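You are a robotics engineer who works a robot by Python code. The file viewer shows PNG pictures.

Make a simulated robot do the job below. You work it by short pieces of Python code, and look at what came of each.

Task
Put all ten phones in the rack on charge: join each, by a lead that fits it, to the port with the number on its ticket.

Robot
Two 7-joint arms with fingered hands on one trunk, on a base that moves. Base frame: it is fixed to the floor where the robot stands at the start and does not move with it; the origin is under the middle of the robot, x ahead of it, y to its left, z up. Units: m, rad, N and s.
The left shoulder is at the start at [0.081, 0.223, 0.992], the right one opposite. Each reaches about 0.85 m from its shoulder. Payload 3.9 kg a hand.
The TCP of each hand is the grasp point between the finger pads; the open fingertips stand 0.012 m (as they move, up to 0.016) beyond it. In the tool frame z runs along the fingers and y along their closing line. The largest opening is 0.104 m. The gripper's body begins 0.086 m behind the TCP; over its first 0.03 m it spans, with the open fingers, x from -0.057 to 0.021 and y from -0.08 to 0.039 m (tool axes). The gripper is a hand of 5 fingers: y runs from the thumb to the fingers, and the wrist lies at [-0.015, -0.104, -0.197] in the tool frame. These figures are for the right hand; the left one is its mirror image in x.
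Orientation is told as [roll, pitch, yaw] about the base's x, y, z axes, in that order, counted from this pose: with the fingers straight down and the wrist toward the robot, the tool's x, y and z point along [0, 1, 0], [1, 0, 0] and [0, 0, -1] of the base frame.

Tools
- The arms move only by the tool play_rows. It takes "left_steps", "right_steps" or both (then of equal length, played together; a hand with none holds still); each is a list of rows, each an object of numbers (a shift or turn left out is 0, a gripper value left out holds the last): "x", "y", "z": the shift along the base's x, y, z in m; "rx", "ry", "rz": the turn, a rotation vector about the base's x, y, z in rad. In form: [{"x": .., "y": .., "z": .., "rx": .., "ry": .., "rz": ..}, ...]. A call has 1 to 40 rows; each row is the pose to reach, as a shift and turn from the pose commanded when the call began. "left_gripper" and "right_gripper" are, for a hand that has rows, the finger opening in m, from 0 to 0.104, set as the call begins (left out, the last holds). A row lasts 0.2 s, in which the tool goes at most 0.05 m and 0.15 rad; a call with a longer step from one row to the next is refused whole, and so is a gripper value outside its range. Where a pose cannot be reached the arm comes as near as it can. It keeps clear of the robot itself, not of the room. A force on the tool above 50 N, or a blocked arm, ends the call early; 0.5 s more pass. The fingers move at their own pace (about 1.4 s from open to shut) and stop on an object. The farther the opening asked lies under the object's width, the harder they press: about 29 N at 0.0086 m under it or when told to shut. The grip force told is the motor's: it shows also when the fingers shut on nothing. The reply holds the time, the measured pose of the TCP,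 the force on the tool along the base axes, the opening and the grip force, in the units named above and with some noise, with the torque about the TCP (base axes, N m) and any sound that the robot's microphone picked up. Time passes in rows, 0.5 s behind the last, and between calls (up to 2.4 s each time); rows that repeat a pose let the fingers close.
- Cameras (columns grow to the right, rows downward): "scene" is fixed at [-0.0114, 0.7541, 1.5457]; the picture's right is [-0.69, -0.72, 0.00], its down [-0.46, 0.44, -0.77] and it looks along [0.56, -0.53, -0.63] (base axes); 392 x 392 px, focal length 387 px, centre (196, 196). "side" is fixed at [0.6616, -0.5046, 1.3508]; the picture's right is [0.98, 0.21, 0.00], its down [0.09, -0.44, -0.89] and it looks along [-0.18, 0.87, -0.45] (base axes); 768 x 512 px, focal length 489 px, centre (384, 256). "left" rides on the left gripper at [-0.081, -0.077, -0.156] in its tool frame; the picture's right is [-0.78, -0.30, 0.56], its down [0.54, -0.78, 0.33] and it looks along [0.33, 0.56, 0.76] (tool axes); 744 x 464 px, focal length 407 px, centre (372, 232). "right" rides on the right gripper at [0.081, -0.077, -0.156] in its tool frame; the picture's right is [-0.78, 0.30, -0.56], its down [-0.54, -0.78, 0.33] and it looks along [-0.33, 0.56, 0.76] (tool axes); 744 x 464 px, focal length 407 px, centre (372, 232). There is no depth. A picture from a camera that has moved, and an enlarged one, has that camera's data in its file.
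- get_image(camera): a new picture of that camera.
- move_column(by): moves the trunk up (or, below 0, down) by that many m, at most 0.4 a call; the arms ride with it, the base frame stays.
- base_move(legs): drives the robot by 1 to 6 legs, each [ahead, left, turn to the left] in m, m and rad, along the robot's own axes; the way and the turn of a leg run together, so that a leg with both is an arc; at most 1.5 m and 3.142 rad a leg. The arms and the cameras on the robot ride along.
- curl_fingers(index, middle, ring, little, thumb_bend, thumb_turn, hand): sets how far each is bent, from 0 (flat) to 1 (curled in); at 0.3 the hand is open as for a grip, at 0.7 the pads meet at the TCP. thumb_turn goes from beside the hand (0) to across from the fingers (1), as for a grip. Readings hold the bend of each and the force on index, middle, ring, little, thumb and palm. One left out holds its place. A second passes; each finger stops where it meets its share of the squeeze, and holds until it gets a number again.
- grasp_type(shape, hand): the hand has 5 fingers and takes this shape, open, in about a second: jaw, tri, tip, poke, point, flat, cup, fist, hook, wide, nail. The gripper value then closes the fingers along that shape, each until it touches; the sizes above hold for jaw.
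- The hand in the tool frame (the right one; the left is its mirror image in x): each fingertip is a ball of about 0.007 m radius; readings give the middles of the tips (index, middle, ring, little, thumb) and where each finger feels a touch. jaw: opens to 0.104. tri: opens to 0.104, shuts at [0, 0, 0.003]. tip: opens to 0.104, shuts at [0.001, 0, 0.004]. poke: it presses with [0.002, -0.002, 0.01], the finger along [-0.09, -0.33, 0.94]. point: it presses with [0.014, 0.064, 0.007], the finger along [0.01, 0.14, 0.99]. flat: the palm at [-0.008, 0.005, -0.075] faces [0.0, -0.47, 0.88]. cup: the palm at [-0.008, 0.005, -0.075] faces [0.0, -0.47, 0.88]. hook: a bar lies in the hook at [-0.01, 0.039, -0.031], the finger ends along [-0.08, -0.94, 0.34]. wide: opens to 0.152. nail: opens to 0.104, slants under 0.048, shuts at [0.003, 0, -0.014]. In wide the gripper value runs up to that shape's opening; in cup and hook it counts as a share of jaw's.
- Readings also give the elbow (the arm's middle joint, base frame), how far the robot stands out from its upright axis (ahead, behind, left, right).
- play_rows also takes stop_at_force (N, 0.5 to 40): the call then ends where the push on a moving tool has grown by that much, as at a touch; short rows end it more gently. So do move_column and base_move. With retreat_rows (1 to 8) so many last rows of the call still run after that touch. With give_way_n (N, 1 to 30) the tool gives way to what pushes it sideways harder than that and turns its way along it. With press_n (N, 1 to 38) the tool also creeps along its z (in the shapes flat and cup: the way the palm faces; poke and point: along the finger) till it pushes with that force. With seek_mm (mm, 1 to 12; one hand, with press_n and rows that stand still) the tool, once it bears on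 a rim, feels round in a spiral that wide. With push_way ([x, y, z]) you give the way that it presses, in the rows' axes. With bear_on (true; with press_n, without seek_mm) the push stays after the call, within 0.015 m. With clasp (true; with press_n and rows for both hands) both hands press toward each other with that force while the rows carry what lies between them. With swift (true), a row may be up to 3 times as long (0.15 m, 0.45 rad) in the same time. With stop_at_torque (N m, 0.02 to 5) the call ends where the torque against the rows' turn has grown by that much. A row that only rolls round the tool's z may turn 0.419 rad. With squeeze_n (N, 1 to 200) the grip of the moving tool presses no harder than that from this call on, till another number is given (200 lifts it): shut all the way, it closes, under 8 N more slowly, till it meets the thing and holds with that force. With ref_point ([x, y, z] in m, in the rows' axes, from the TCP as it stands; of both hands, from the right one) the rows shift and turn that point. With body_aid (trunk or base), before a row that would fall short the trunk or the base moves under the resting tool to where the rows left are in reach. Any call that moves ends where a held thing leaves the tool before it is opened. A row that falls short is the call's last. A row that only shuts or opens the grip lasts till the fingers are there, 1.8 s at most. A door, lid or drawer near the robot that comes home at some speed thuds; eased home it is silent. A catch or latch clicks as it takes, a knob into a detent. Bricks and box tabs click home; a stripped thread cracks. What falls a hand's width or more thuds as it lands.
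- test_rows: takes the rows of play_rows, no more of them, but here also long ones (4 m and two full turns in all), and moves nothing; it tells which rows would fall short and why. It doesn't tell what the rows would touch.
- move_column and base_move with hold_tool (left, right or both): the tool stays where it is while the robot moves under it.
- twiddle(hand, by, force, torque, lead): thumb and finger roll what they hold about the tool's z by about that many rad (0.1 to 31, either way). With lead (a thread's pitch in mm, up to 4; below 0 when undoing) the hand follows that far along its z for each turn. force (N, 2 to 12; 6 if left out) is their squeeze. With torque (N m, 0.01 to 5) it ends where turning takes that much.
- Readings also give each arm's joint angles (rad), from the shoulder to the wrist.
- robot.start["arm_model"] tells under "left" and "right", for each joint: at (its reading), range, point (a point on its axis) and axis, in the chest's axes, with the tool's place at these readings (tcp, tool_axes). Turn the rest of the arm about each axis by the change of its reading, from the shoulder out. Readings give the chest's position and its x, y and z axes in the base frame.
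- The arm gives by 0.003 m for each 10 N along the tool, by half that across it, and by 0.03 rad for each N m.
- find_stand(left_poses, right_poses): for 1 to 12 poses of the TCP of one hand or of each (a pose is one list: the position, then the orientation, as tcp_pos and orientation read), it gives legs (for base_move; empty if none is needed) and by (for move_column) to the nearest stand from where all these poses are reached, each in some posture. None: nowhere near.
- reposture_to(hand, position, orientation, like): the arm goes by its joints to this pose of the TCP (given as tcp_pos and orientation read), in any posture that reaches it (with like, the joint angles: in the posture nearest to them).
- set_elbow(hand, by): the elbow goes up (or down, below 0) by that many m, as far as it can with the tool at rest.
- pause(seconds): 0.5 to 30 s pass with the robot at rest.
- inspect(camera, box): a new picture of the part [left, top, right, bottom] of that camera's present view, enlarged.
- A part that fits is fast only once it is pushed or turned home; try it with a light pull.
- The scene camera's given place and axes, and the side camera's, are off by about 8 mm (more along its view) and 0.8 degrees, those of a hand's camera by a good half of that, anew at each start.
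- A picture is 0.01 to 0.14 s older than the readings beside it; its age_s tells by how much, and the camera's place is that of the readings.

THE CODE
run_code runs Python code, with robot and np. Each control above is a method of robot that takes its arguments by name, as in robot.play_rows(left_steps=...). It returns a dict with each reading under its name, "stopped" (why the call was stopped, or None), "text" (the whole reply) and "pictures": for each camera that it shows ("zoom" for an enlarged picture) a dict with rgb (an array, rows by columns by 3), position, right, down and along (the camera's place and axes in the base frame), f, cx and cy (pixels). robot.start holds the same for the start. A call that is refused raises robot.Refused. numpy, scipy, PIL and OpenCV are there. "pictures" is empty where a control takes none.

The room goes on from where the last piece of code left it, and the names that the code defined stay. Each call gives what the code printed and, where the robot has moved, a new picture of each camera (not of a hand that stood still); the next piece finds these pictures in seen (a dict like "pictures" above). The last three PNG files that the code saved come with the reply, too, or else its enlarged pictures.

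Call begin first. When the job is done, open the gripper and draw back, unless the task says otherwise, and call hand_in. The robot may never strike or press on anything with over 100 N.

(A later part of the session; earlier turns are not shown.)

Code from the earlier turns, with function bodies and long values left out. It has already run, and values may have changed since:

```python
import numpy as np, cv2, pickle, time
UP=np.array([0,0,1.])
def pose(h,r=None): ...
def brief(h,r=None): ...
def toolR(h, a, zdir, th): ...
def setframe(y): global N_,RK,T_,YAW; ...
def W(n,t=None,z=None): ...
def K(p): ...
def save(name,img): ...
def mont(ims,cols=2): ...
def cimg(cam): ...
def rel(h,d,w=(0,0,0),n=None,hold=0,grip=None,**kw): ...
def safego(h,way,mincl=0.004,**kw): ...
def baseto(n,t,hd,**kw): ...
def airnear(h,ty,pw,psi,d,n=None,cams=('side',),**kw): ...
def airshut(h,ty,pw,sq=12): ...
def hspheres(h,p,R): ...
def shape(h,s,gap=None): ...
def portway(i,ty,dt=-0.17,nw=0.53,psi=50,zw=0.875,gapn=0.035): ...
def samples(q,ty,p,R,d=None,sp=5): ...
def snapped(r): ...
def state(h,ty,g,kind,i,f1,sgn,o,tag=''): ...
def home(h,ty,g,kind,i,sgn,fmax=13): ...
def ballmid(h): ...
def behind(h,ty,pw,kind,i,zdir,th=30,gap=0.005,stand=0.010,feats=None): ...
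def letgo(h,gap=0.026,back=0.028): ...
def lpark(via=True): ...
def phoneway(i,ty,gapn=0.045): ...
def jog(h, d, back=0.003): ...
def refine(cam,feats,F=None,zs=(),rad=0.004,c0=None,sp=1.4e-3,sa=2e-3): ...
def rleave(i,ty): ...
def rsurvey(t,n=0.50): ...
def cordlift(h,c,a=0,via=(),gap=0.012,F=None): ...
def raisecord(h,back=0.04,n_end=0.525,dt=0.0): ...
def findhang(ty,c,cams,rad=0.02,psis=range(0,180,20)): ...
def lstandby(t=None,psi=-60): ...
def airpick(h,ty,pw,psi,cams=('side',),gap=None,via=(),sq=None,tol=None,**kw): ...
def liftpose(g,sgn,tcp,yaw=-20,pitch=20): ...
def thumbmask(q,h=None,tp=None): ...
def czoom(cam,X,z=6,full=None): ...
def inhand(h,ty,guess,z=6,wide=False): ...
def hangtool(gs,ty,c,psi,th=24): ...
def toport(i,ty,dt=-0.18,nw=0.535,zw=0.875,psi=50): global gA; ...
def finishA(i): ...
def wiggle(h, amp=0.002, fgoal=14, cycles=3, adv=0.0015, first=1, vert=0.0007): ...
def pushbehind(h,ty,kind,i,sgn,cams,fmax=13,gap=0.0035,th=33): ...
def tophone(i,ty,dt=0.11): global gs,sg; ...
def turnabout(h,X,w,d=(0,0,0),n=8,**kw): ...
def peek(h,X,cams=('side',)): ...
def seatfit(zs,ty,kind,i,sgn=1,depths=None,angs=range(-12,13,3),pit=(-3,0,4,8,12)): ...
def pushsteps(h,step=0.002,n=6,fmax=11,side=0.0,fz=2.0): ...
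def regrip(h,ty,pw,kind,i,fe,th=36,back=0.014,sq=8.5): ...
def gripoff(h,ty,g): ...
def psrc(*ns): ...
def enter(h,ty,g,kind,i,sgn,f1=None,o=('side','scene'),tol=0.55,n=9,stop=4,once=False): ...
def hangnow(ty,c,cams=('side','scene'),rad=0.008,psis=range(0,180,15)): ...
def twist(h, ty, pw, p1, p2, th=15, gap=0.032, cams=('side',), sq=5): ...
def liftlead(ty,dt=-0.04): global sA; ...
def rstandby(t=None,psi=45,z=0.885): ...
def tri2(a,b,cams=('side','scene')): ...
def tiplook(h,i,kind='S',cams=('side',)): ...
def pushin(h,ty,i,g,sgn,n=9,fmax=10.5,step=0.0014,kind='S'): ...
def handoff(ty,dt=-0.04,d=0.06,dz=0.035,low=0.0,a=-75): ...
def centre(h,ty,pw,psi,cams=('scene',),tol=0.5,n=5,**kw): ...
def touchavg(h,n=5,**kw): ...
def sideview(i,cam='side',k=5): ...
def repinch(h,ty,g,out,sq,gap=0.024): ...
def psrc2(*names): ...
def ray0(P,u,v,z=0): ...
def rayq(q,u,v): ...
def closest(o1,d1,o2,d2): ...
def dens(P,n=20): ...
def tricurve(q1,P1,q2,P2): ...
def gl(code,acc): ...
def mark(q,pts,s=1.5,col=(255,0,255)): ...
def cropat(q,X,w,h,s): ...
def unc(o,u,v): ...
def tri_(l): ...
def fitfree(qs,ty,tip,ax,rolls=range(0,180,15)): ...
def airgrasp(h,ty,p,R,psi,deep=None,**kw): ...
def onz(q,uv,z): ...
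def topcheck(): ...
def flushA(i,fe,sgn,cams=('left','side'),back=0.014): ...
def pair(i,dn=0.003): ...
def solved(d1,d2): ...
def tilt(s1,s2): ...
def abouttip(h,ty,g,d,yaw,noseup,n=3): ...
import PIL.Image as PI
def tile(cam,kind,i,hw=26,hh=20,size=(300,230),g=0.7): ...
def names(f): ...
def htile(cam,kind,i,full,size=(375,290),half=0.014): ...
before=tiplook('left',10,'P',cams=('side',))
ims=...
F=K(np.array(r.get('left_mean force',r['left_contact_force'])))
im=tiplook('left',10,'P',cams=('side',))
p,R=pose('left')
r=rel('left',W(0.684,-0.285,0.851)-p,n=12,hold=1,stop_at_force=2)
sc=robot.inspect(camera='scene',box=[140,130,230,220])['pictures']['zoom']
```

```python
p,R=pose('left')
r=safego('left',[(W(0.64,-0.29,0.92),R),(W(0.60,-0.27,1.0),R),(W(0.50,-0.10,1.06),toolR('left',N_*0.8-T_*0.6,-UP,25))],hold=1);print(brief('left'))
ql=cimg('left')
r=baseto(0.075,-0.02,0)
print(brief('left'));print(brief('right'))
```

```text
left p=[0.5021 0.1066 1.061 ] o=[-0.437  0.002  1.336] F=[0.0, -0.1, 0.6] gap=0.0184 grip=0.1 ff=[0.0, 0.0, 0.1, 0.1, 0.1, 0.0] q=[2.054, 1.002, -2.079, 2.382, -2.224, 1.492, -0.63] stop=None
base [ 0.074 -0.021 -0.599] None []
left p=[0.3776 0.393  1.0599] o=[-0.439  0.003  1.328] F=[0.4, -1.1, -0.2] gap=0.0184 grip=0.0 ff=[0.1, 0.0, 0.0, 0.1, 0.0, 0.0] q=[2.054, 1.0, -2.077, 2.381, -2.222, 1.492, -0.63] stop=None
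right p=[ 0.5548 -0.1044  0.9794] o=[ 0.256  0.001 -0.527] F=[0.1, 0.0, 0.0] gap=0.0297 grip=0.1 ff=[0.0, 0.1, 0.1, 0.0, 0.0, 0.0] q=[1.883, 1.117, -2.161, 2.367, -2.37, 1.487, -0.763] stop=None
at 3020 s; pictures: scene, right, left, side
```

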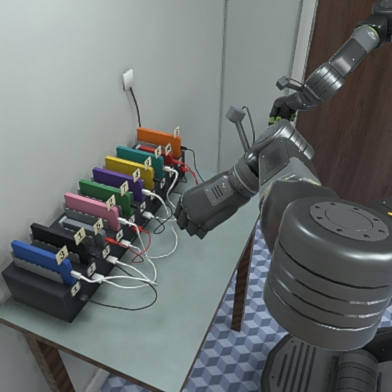

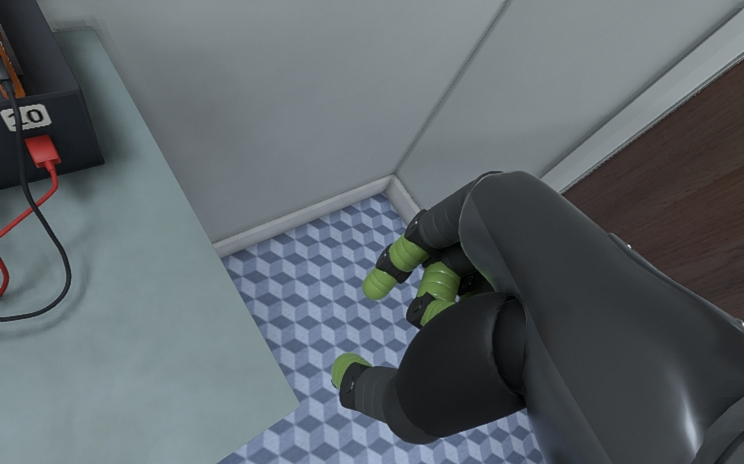

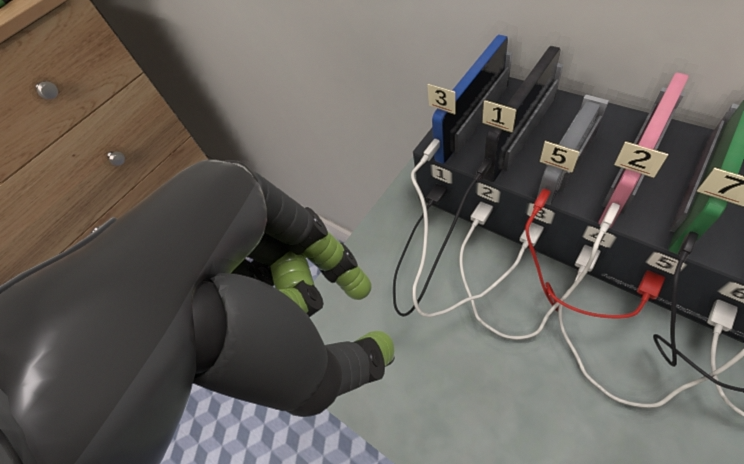

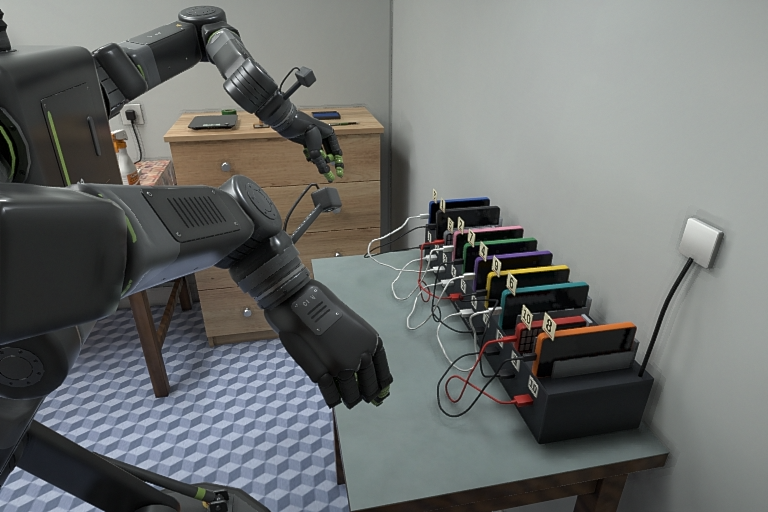

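```python
a=robot.inspect(camera='left',box=[380,80,744,420])['pictures']['zoom']['rgb']
PI.fromarray(cv2.resize(a,None,fx=1.8,fy=1.8,interpolation=cv2.INTER_CUBIC)).save('a.png')
p,R=pose('left');r=safego('left',[(W(0.50,0.30,1.06),R)],hold=1)
r=safego('right',[(W(0.50,-0.02,1.05),toolR('right',N_*0.8+T_*0.6,-UP,22))],hold=1);print(brief('right'))
b=robot.inspect(camera='right',box=[0,0,400,330])['pictures']['zoom']['rgb']
PI.fromarray(cv2.resize(b,None,fx=1.8,fy=1.8,interpolation=cv2.INTER_CUBIC)).save('b.png')
save('c.png',mont([tile('side','S',i) for i in range(1,11)]+[tile('side','P',i) for i in range(1,11)],5))
```

```text
right p=[0.4643 0.18   1.0482] o=[ 0.379  0.004 -0.523] F=[1.0, 0.5, -0.8] gap=0.0297 grip=0.0 ff=[0.1, 0.0, 0.0, 0.0, 0.1, 0.0] q=[1.874, 0.155, -1.831, 1.991, -1.95, 1.74, -0.279] stop=None
at 3025 s; pictures: scene, right, left, side, a.png, b.png, c.png
```

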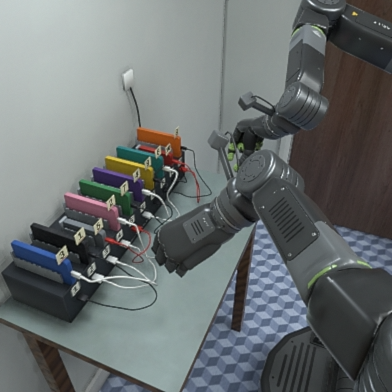

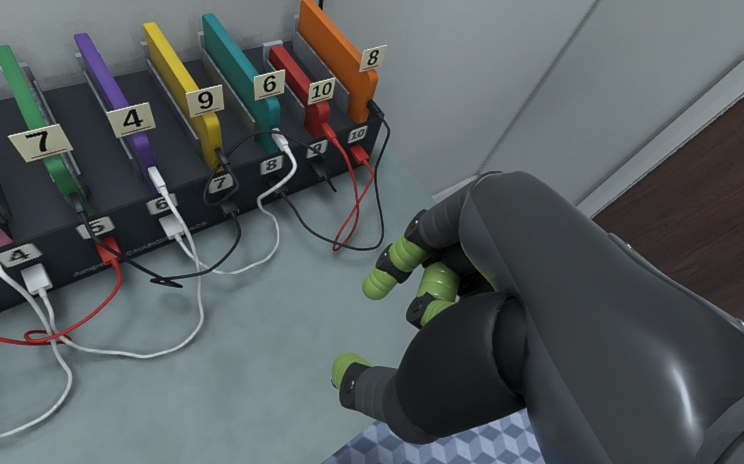

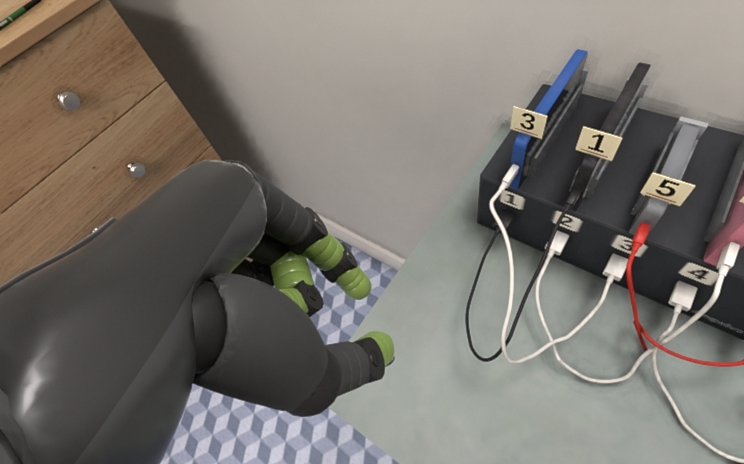

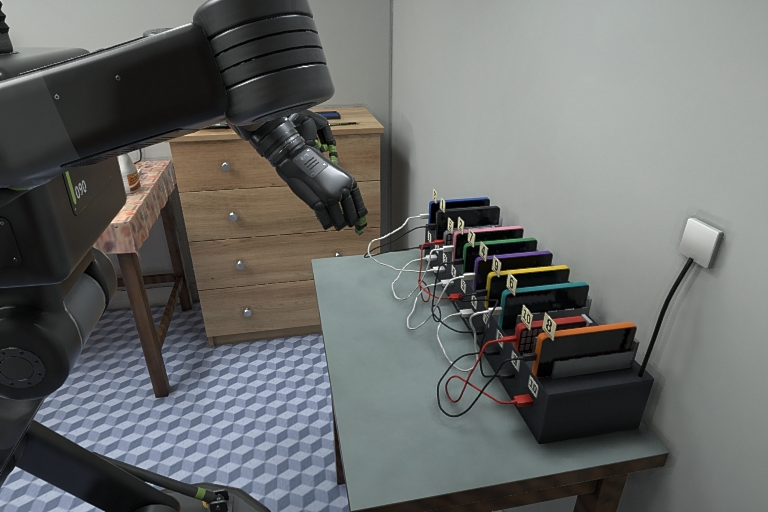

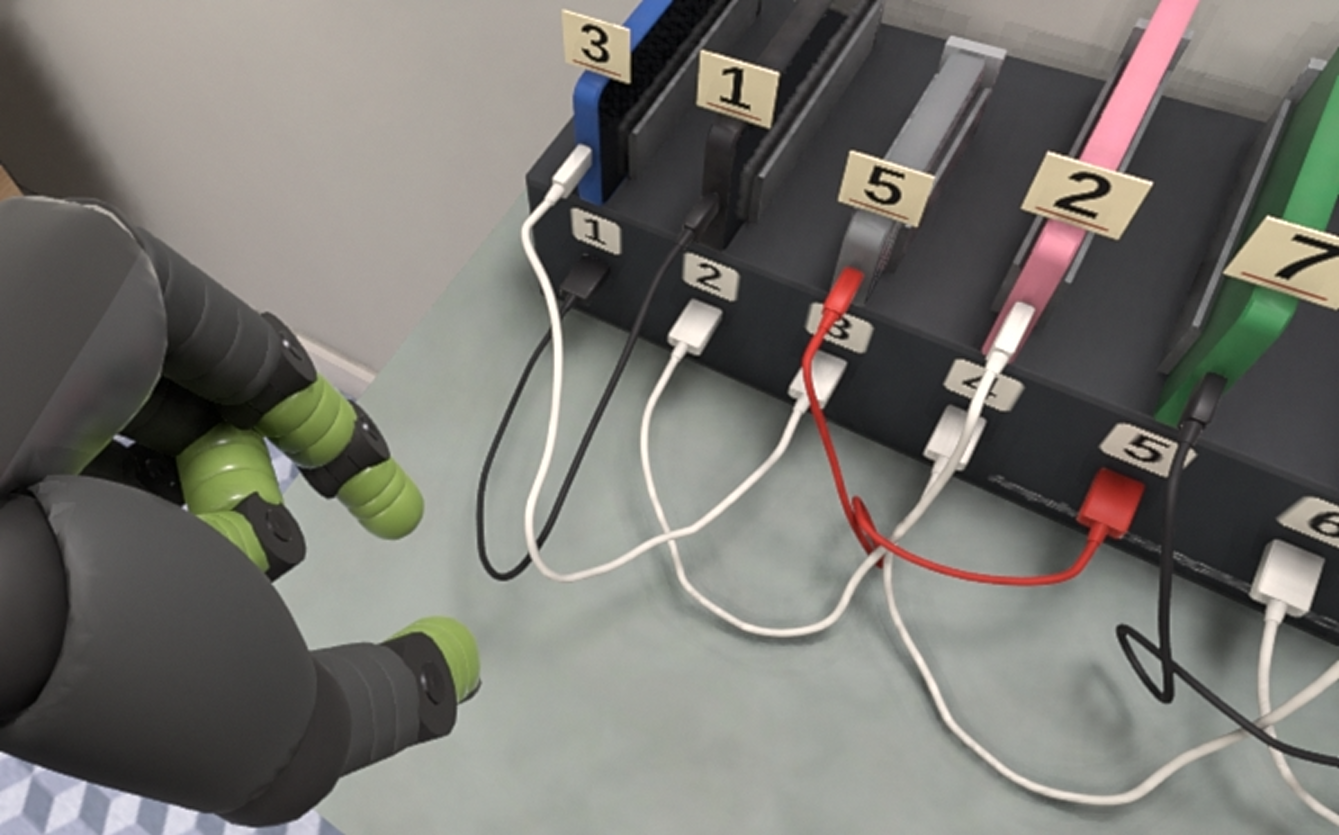

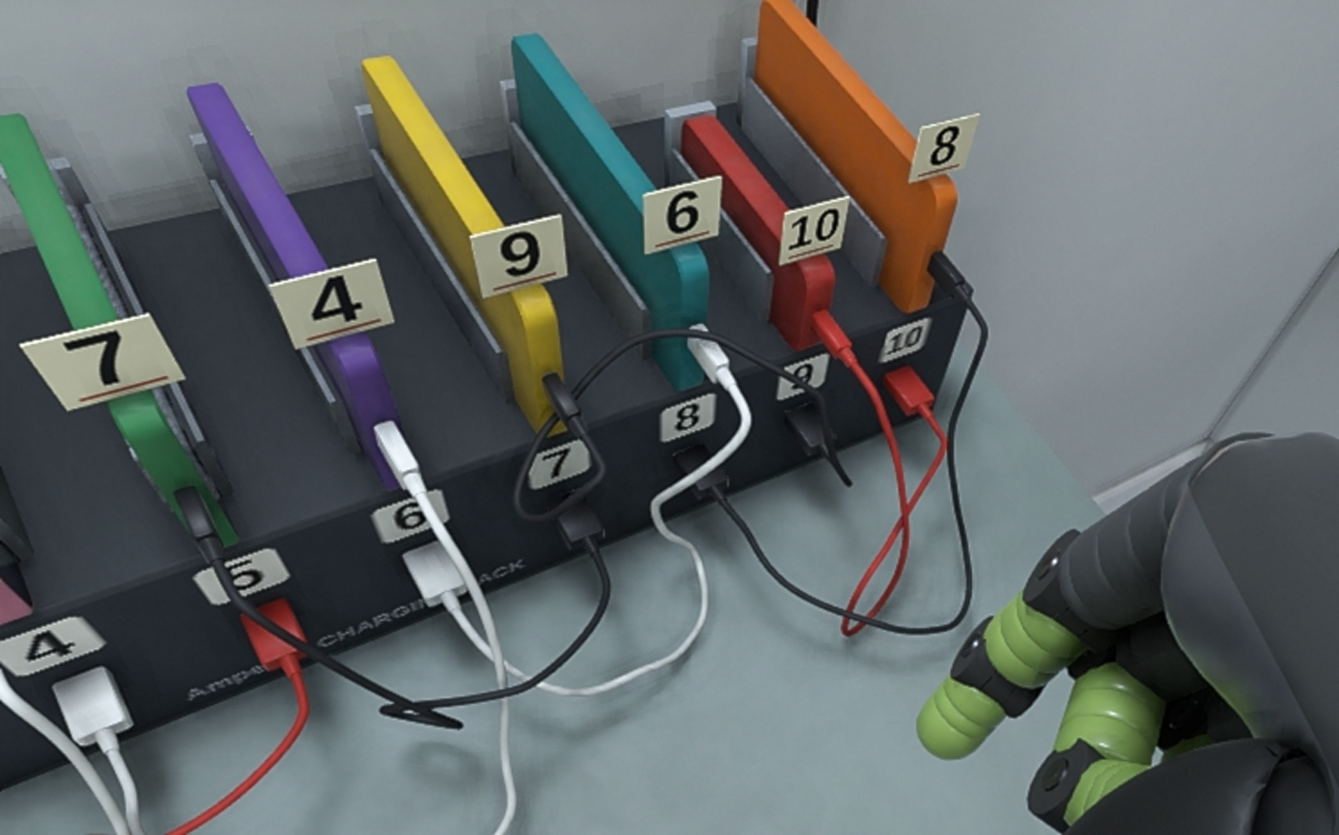

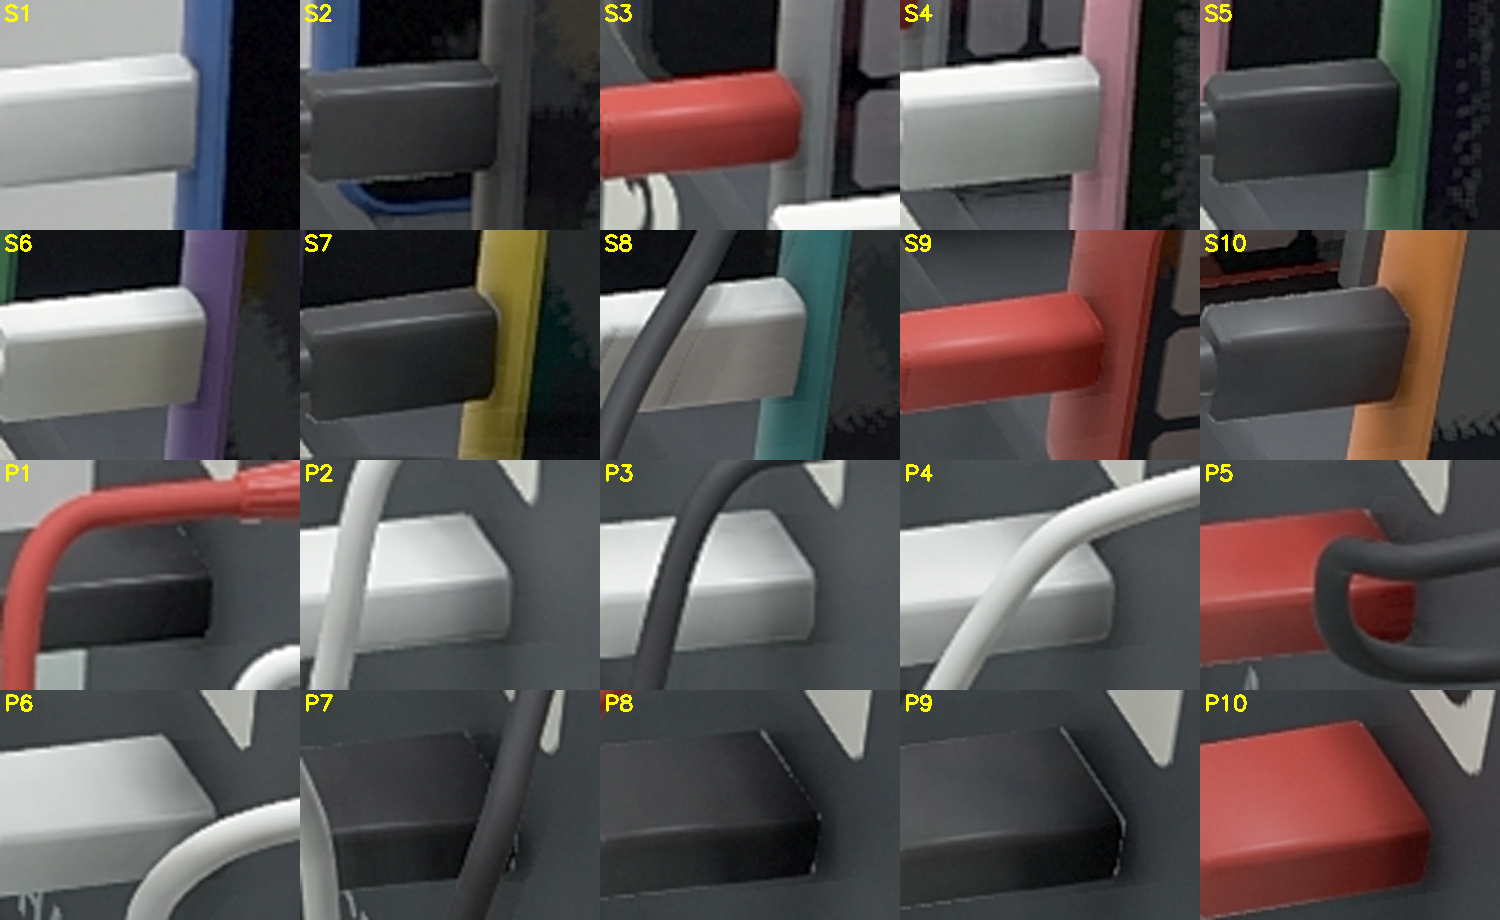

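```python
p,R=pose('right');r=safego('right',[(W(0.47,-0.26,1.05),R)],hold=1)
r=baseto(0.0,0.0,0)
rel('left',[0,0,0],n=1,hold=7,grip=0.10);rel('right',[0,0,0],n=1,hold=7,grip=0.10)
r=robot.pause(seconds=5);print(r['text'][-200:])
print(brief('left'));print(brief('right'));print(K(pose('left')[0]),K(pose('right')[0]))
save('a.png',mont([tile('scene','S',i) for i in range(1,11)]+[tile('scene','P',i) for i in range(1,11)],5))
```

```text
base [ 0.003 -0.001  0.432] None []
ing: [0.0032, -0.0003, 0.413]
stands out: [0.467, 0.34, 0.609, 0.562]
chest position: [-0.0221, -0.0099, 1.2292]
chest axes: [[0.9169, 0.399, -0.0099], [-0.399, 0.917, -0.0004], [0.0089, 0.0043, 1.0]]
left p=[0.2602 0.4655 1.0601] o=[-0.44   0.004  1.341] F=[0.09, 0.04, 0.06] gap=0.0958 grip=0.0 ff=[0.0, 0.1, 0.0, 0.0, 0.0, 0.1] q=[2.14, 1.33, -2.164, 2.358, -2.281, 1.365, -0.944] stop=None
right p=[ 0.4646 -0.0564  1.0498] o=[ 0.38   0.002 -0.512] F=[-0.1, -0.06, 0.06] gap=0.0946 grip=0.0 ff=[0.1, 0.0, 0.0, 0.1, 0.1, 0.1] q=[1.998, 1.014, -2.035, 2.442, -2.213, 1.569, -0.635] stop=None
[0.4227 0.3251 1.0601] [ 0.4047 -0.2351  1.0498]
at 3048 s; pictures: scene, right, left, side, a.png
```

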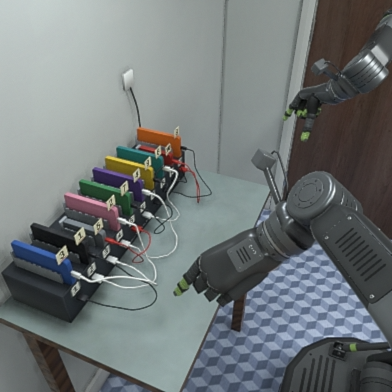

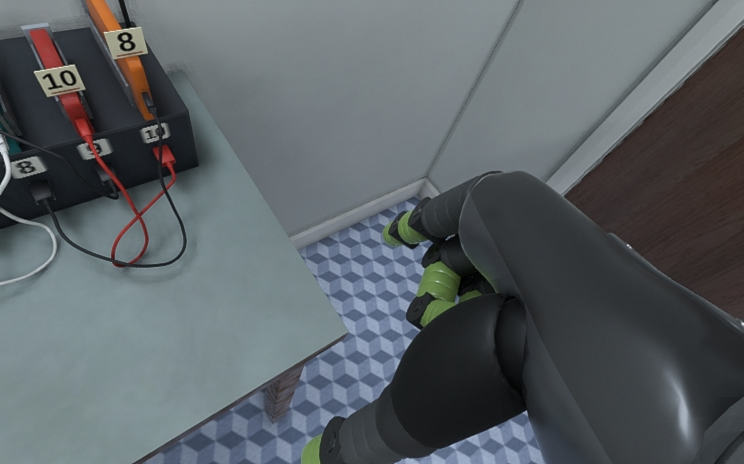

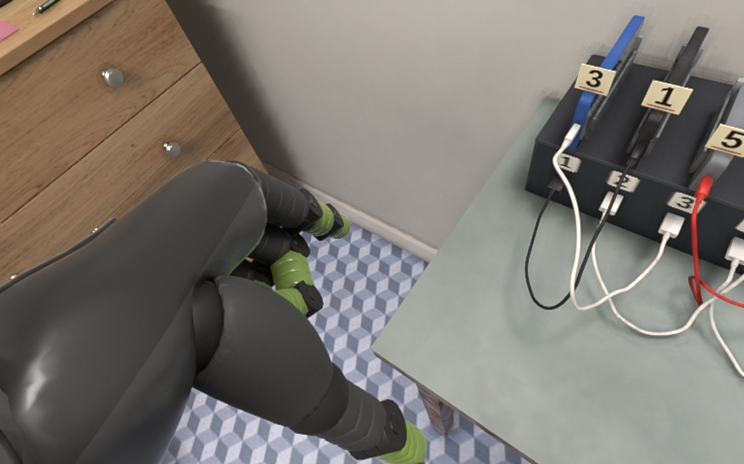

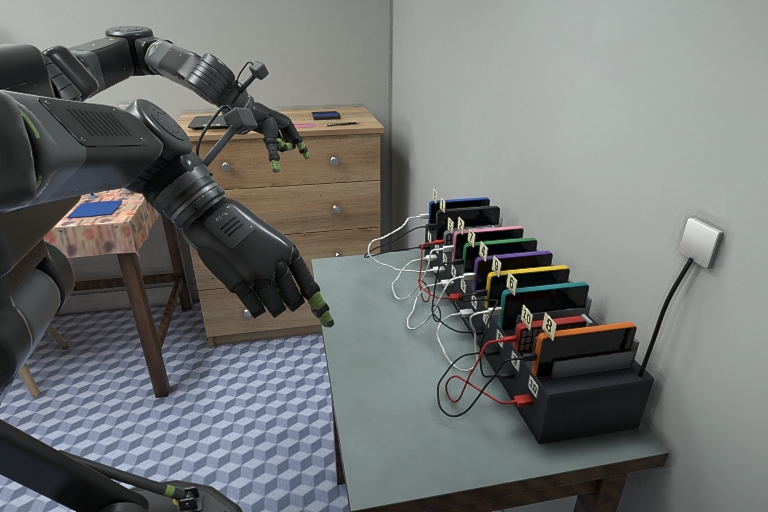

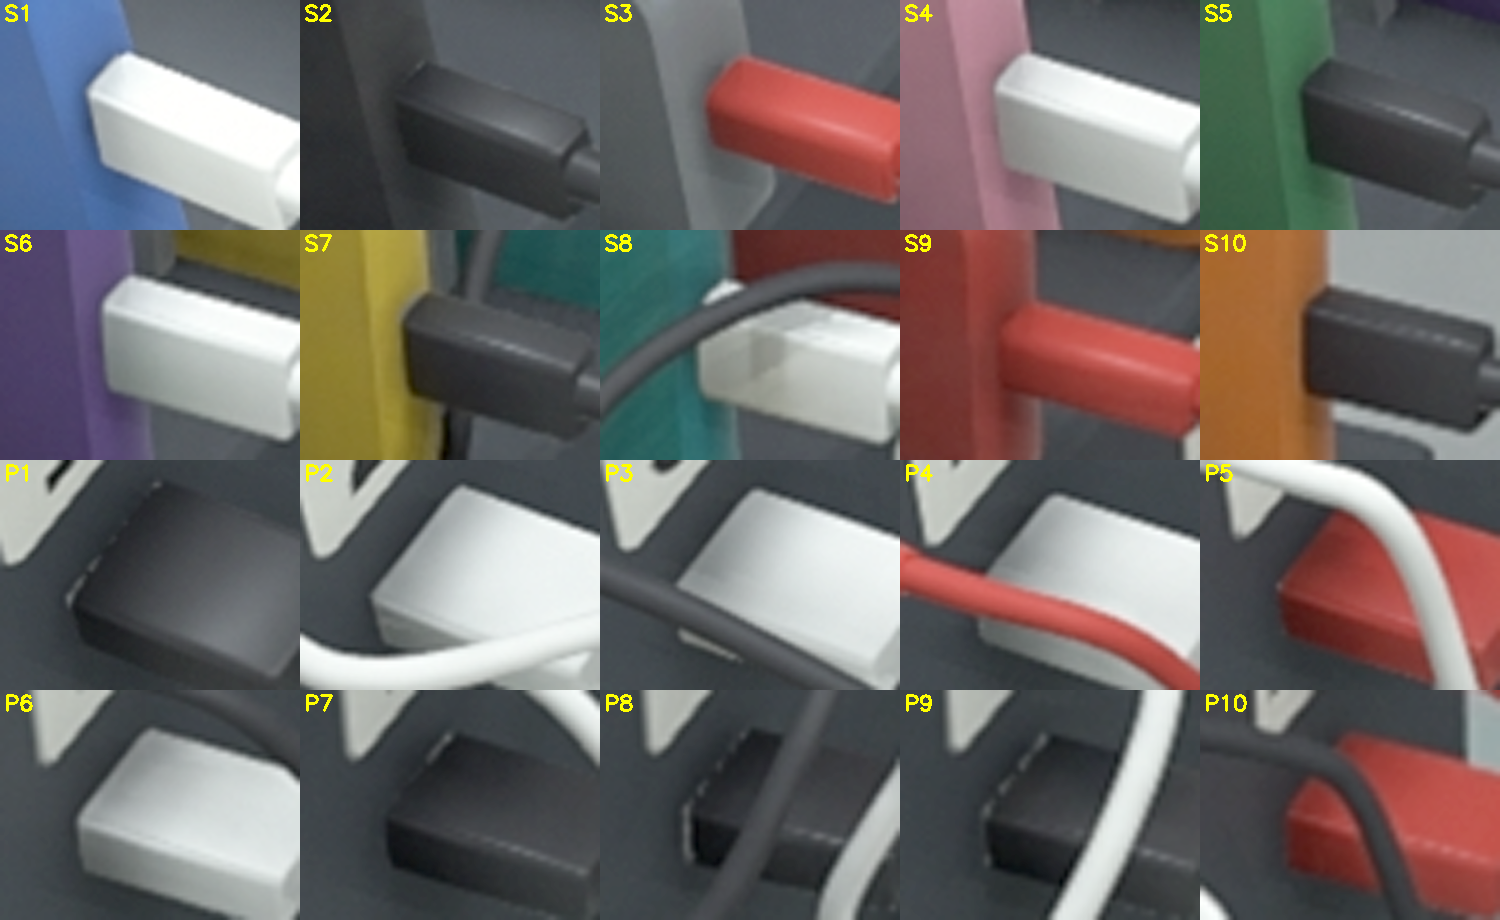

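Request:
hand_in()

```text
Handed in.
```

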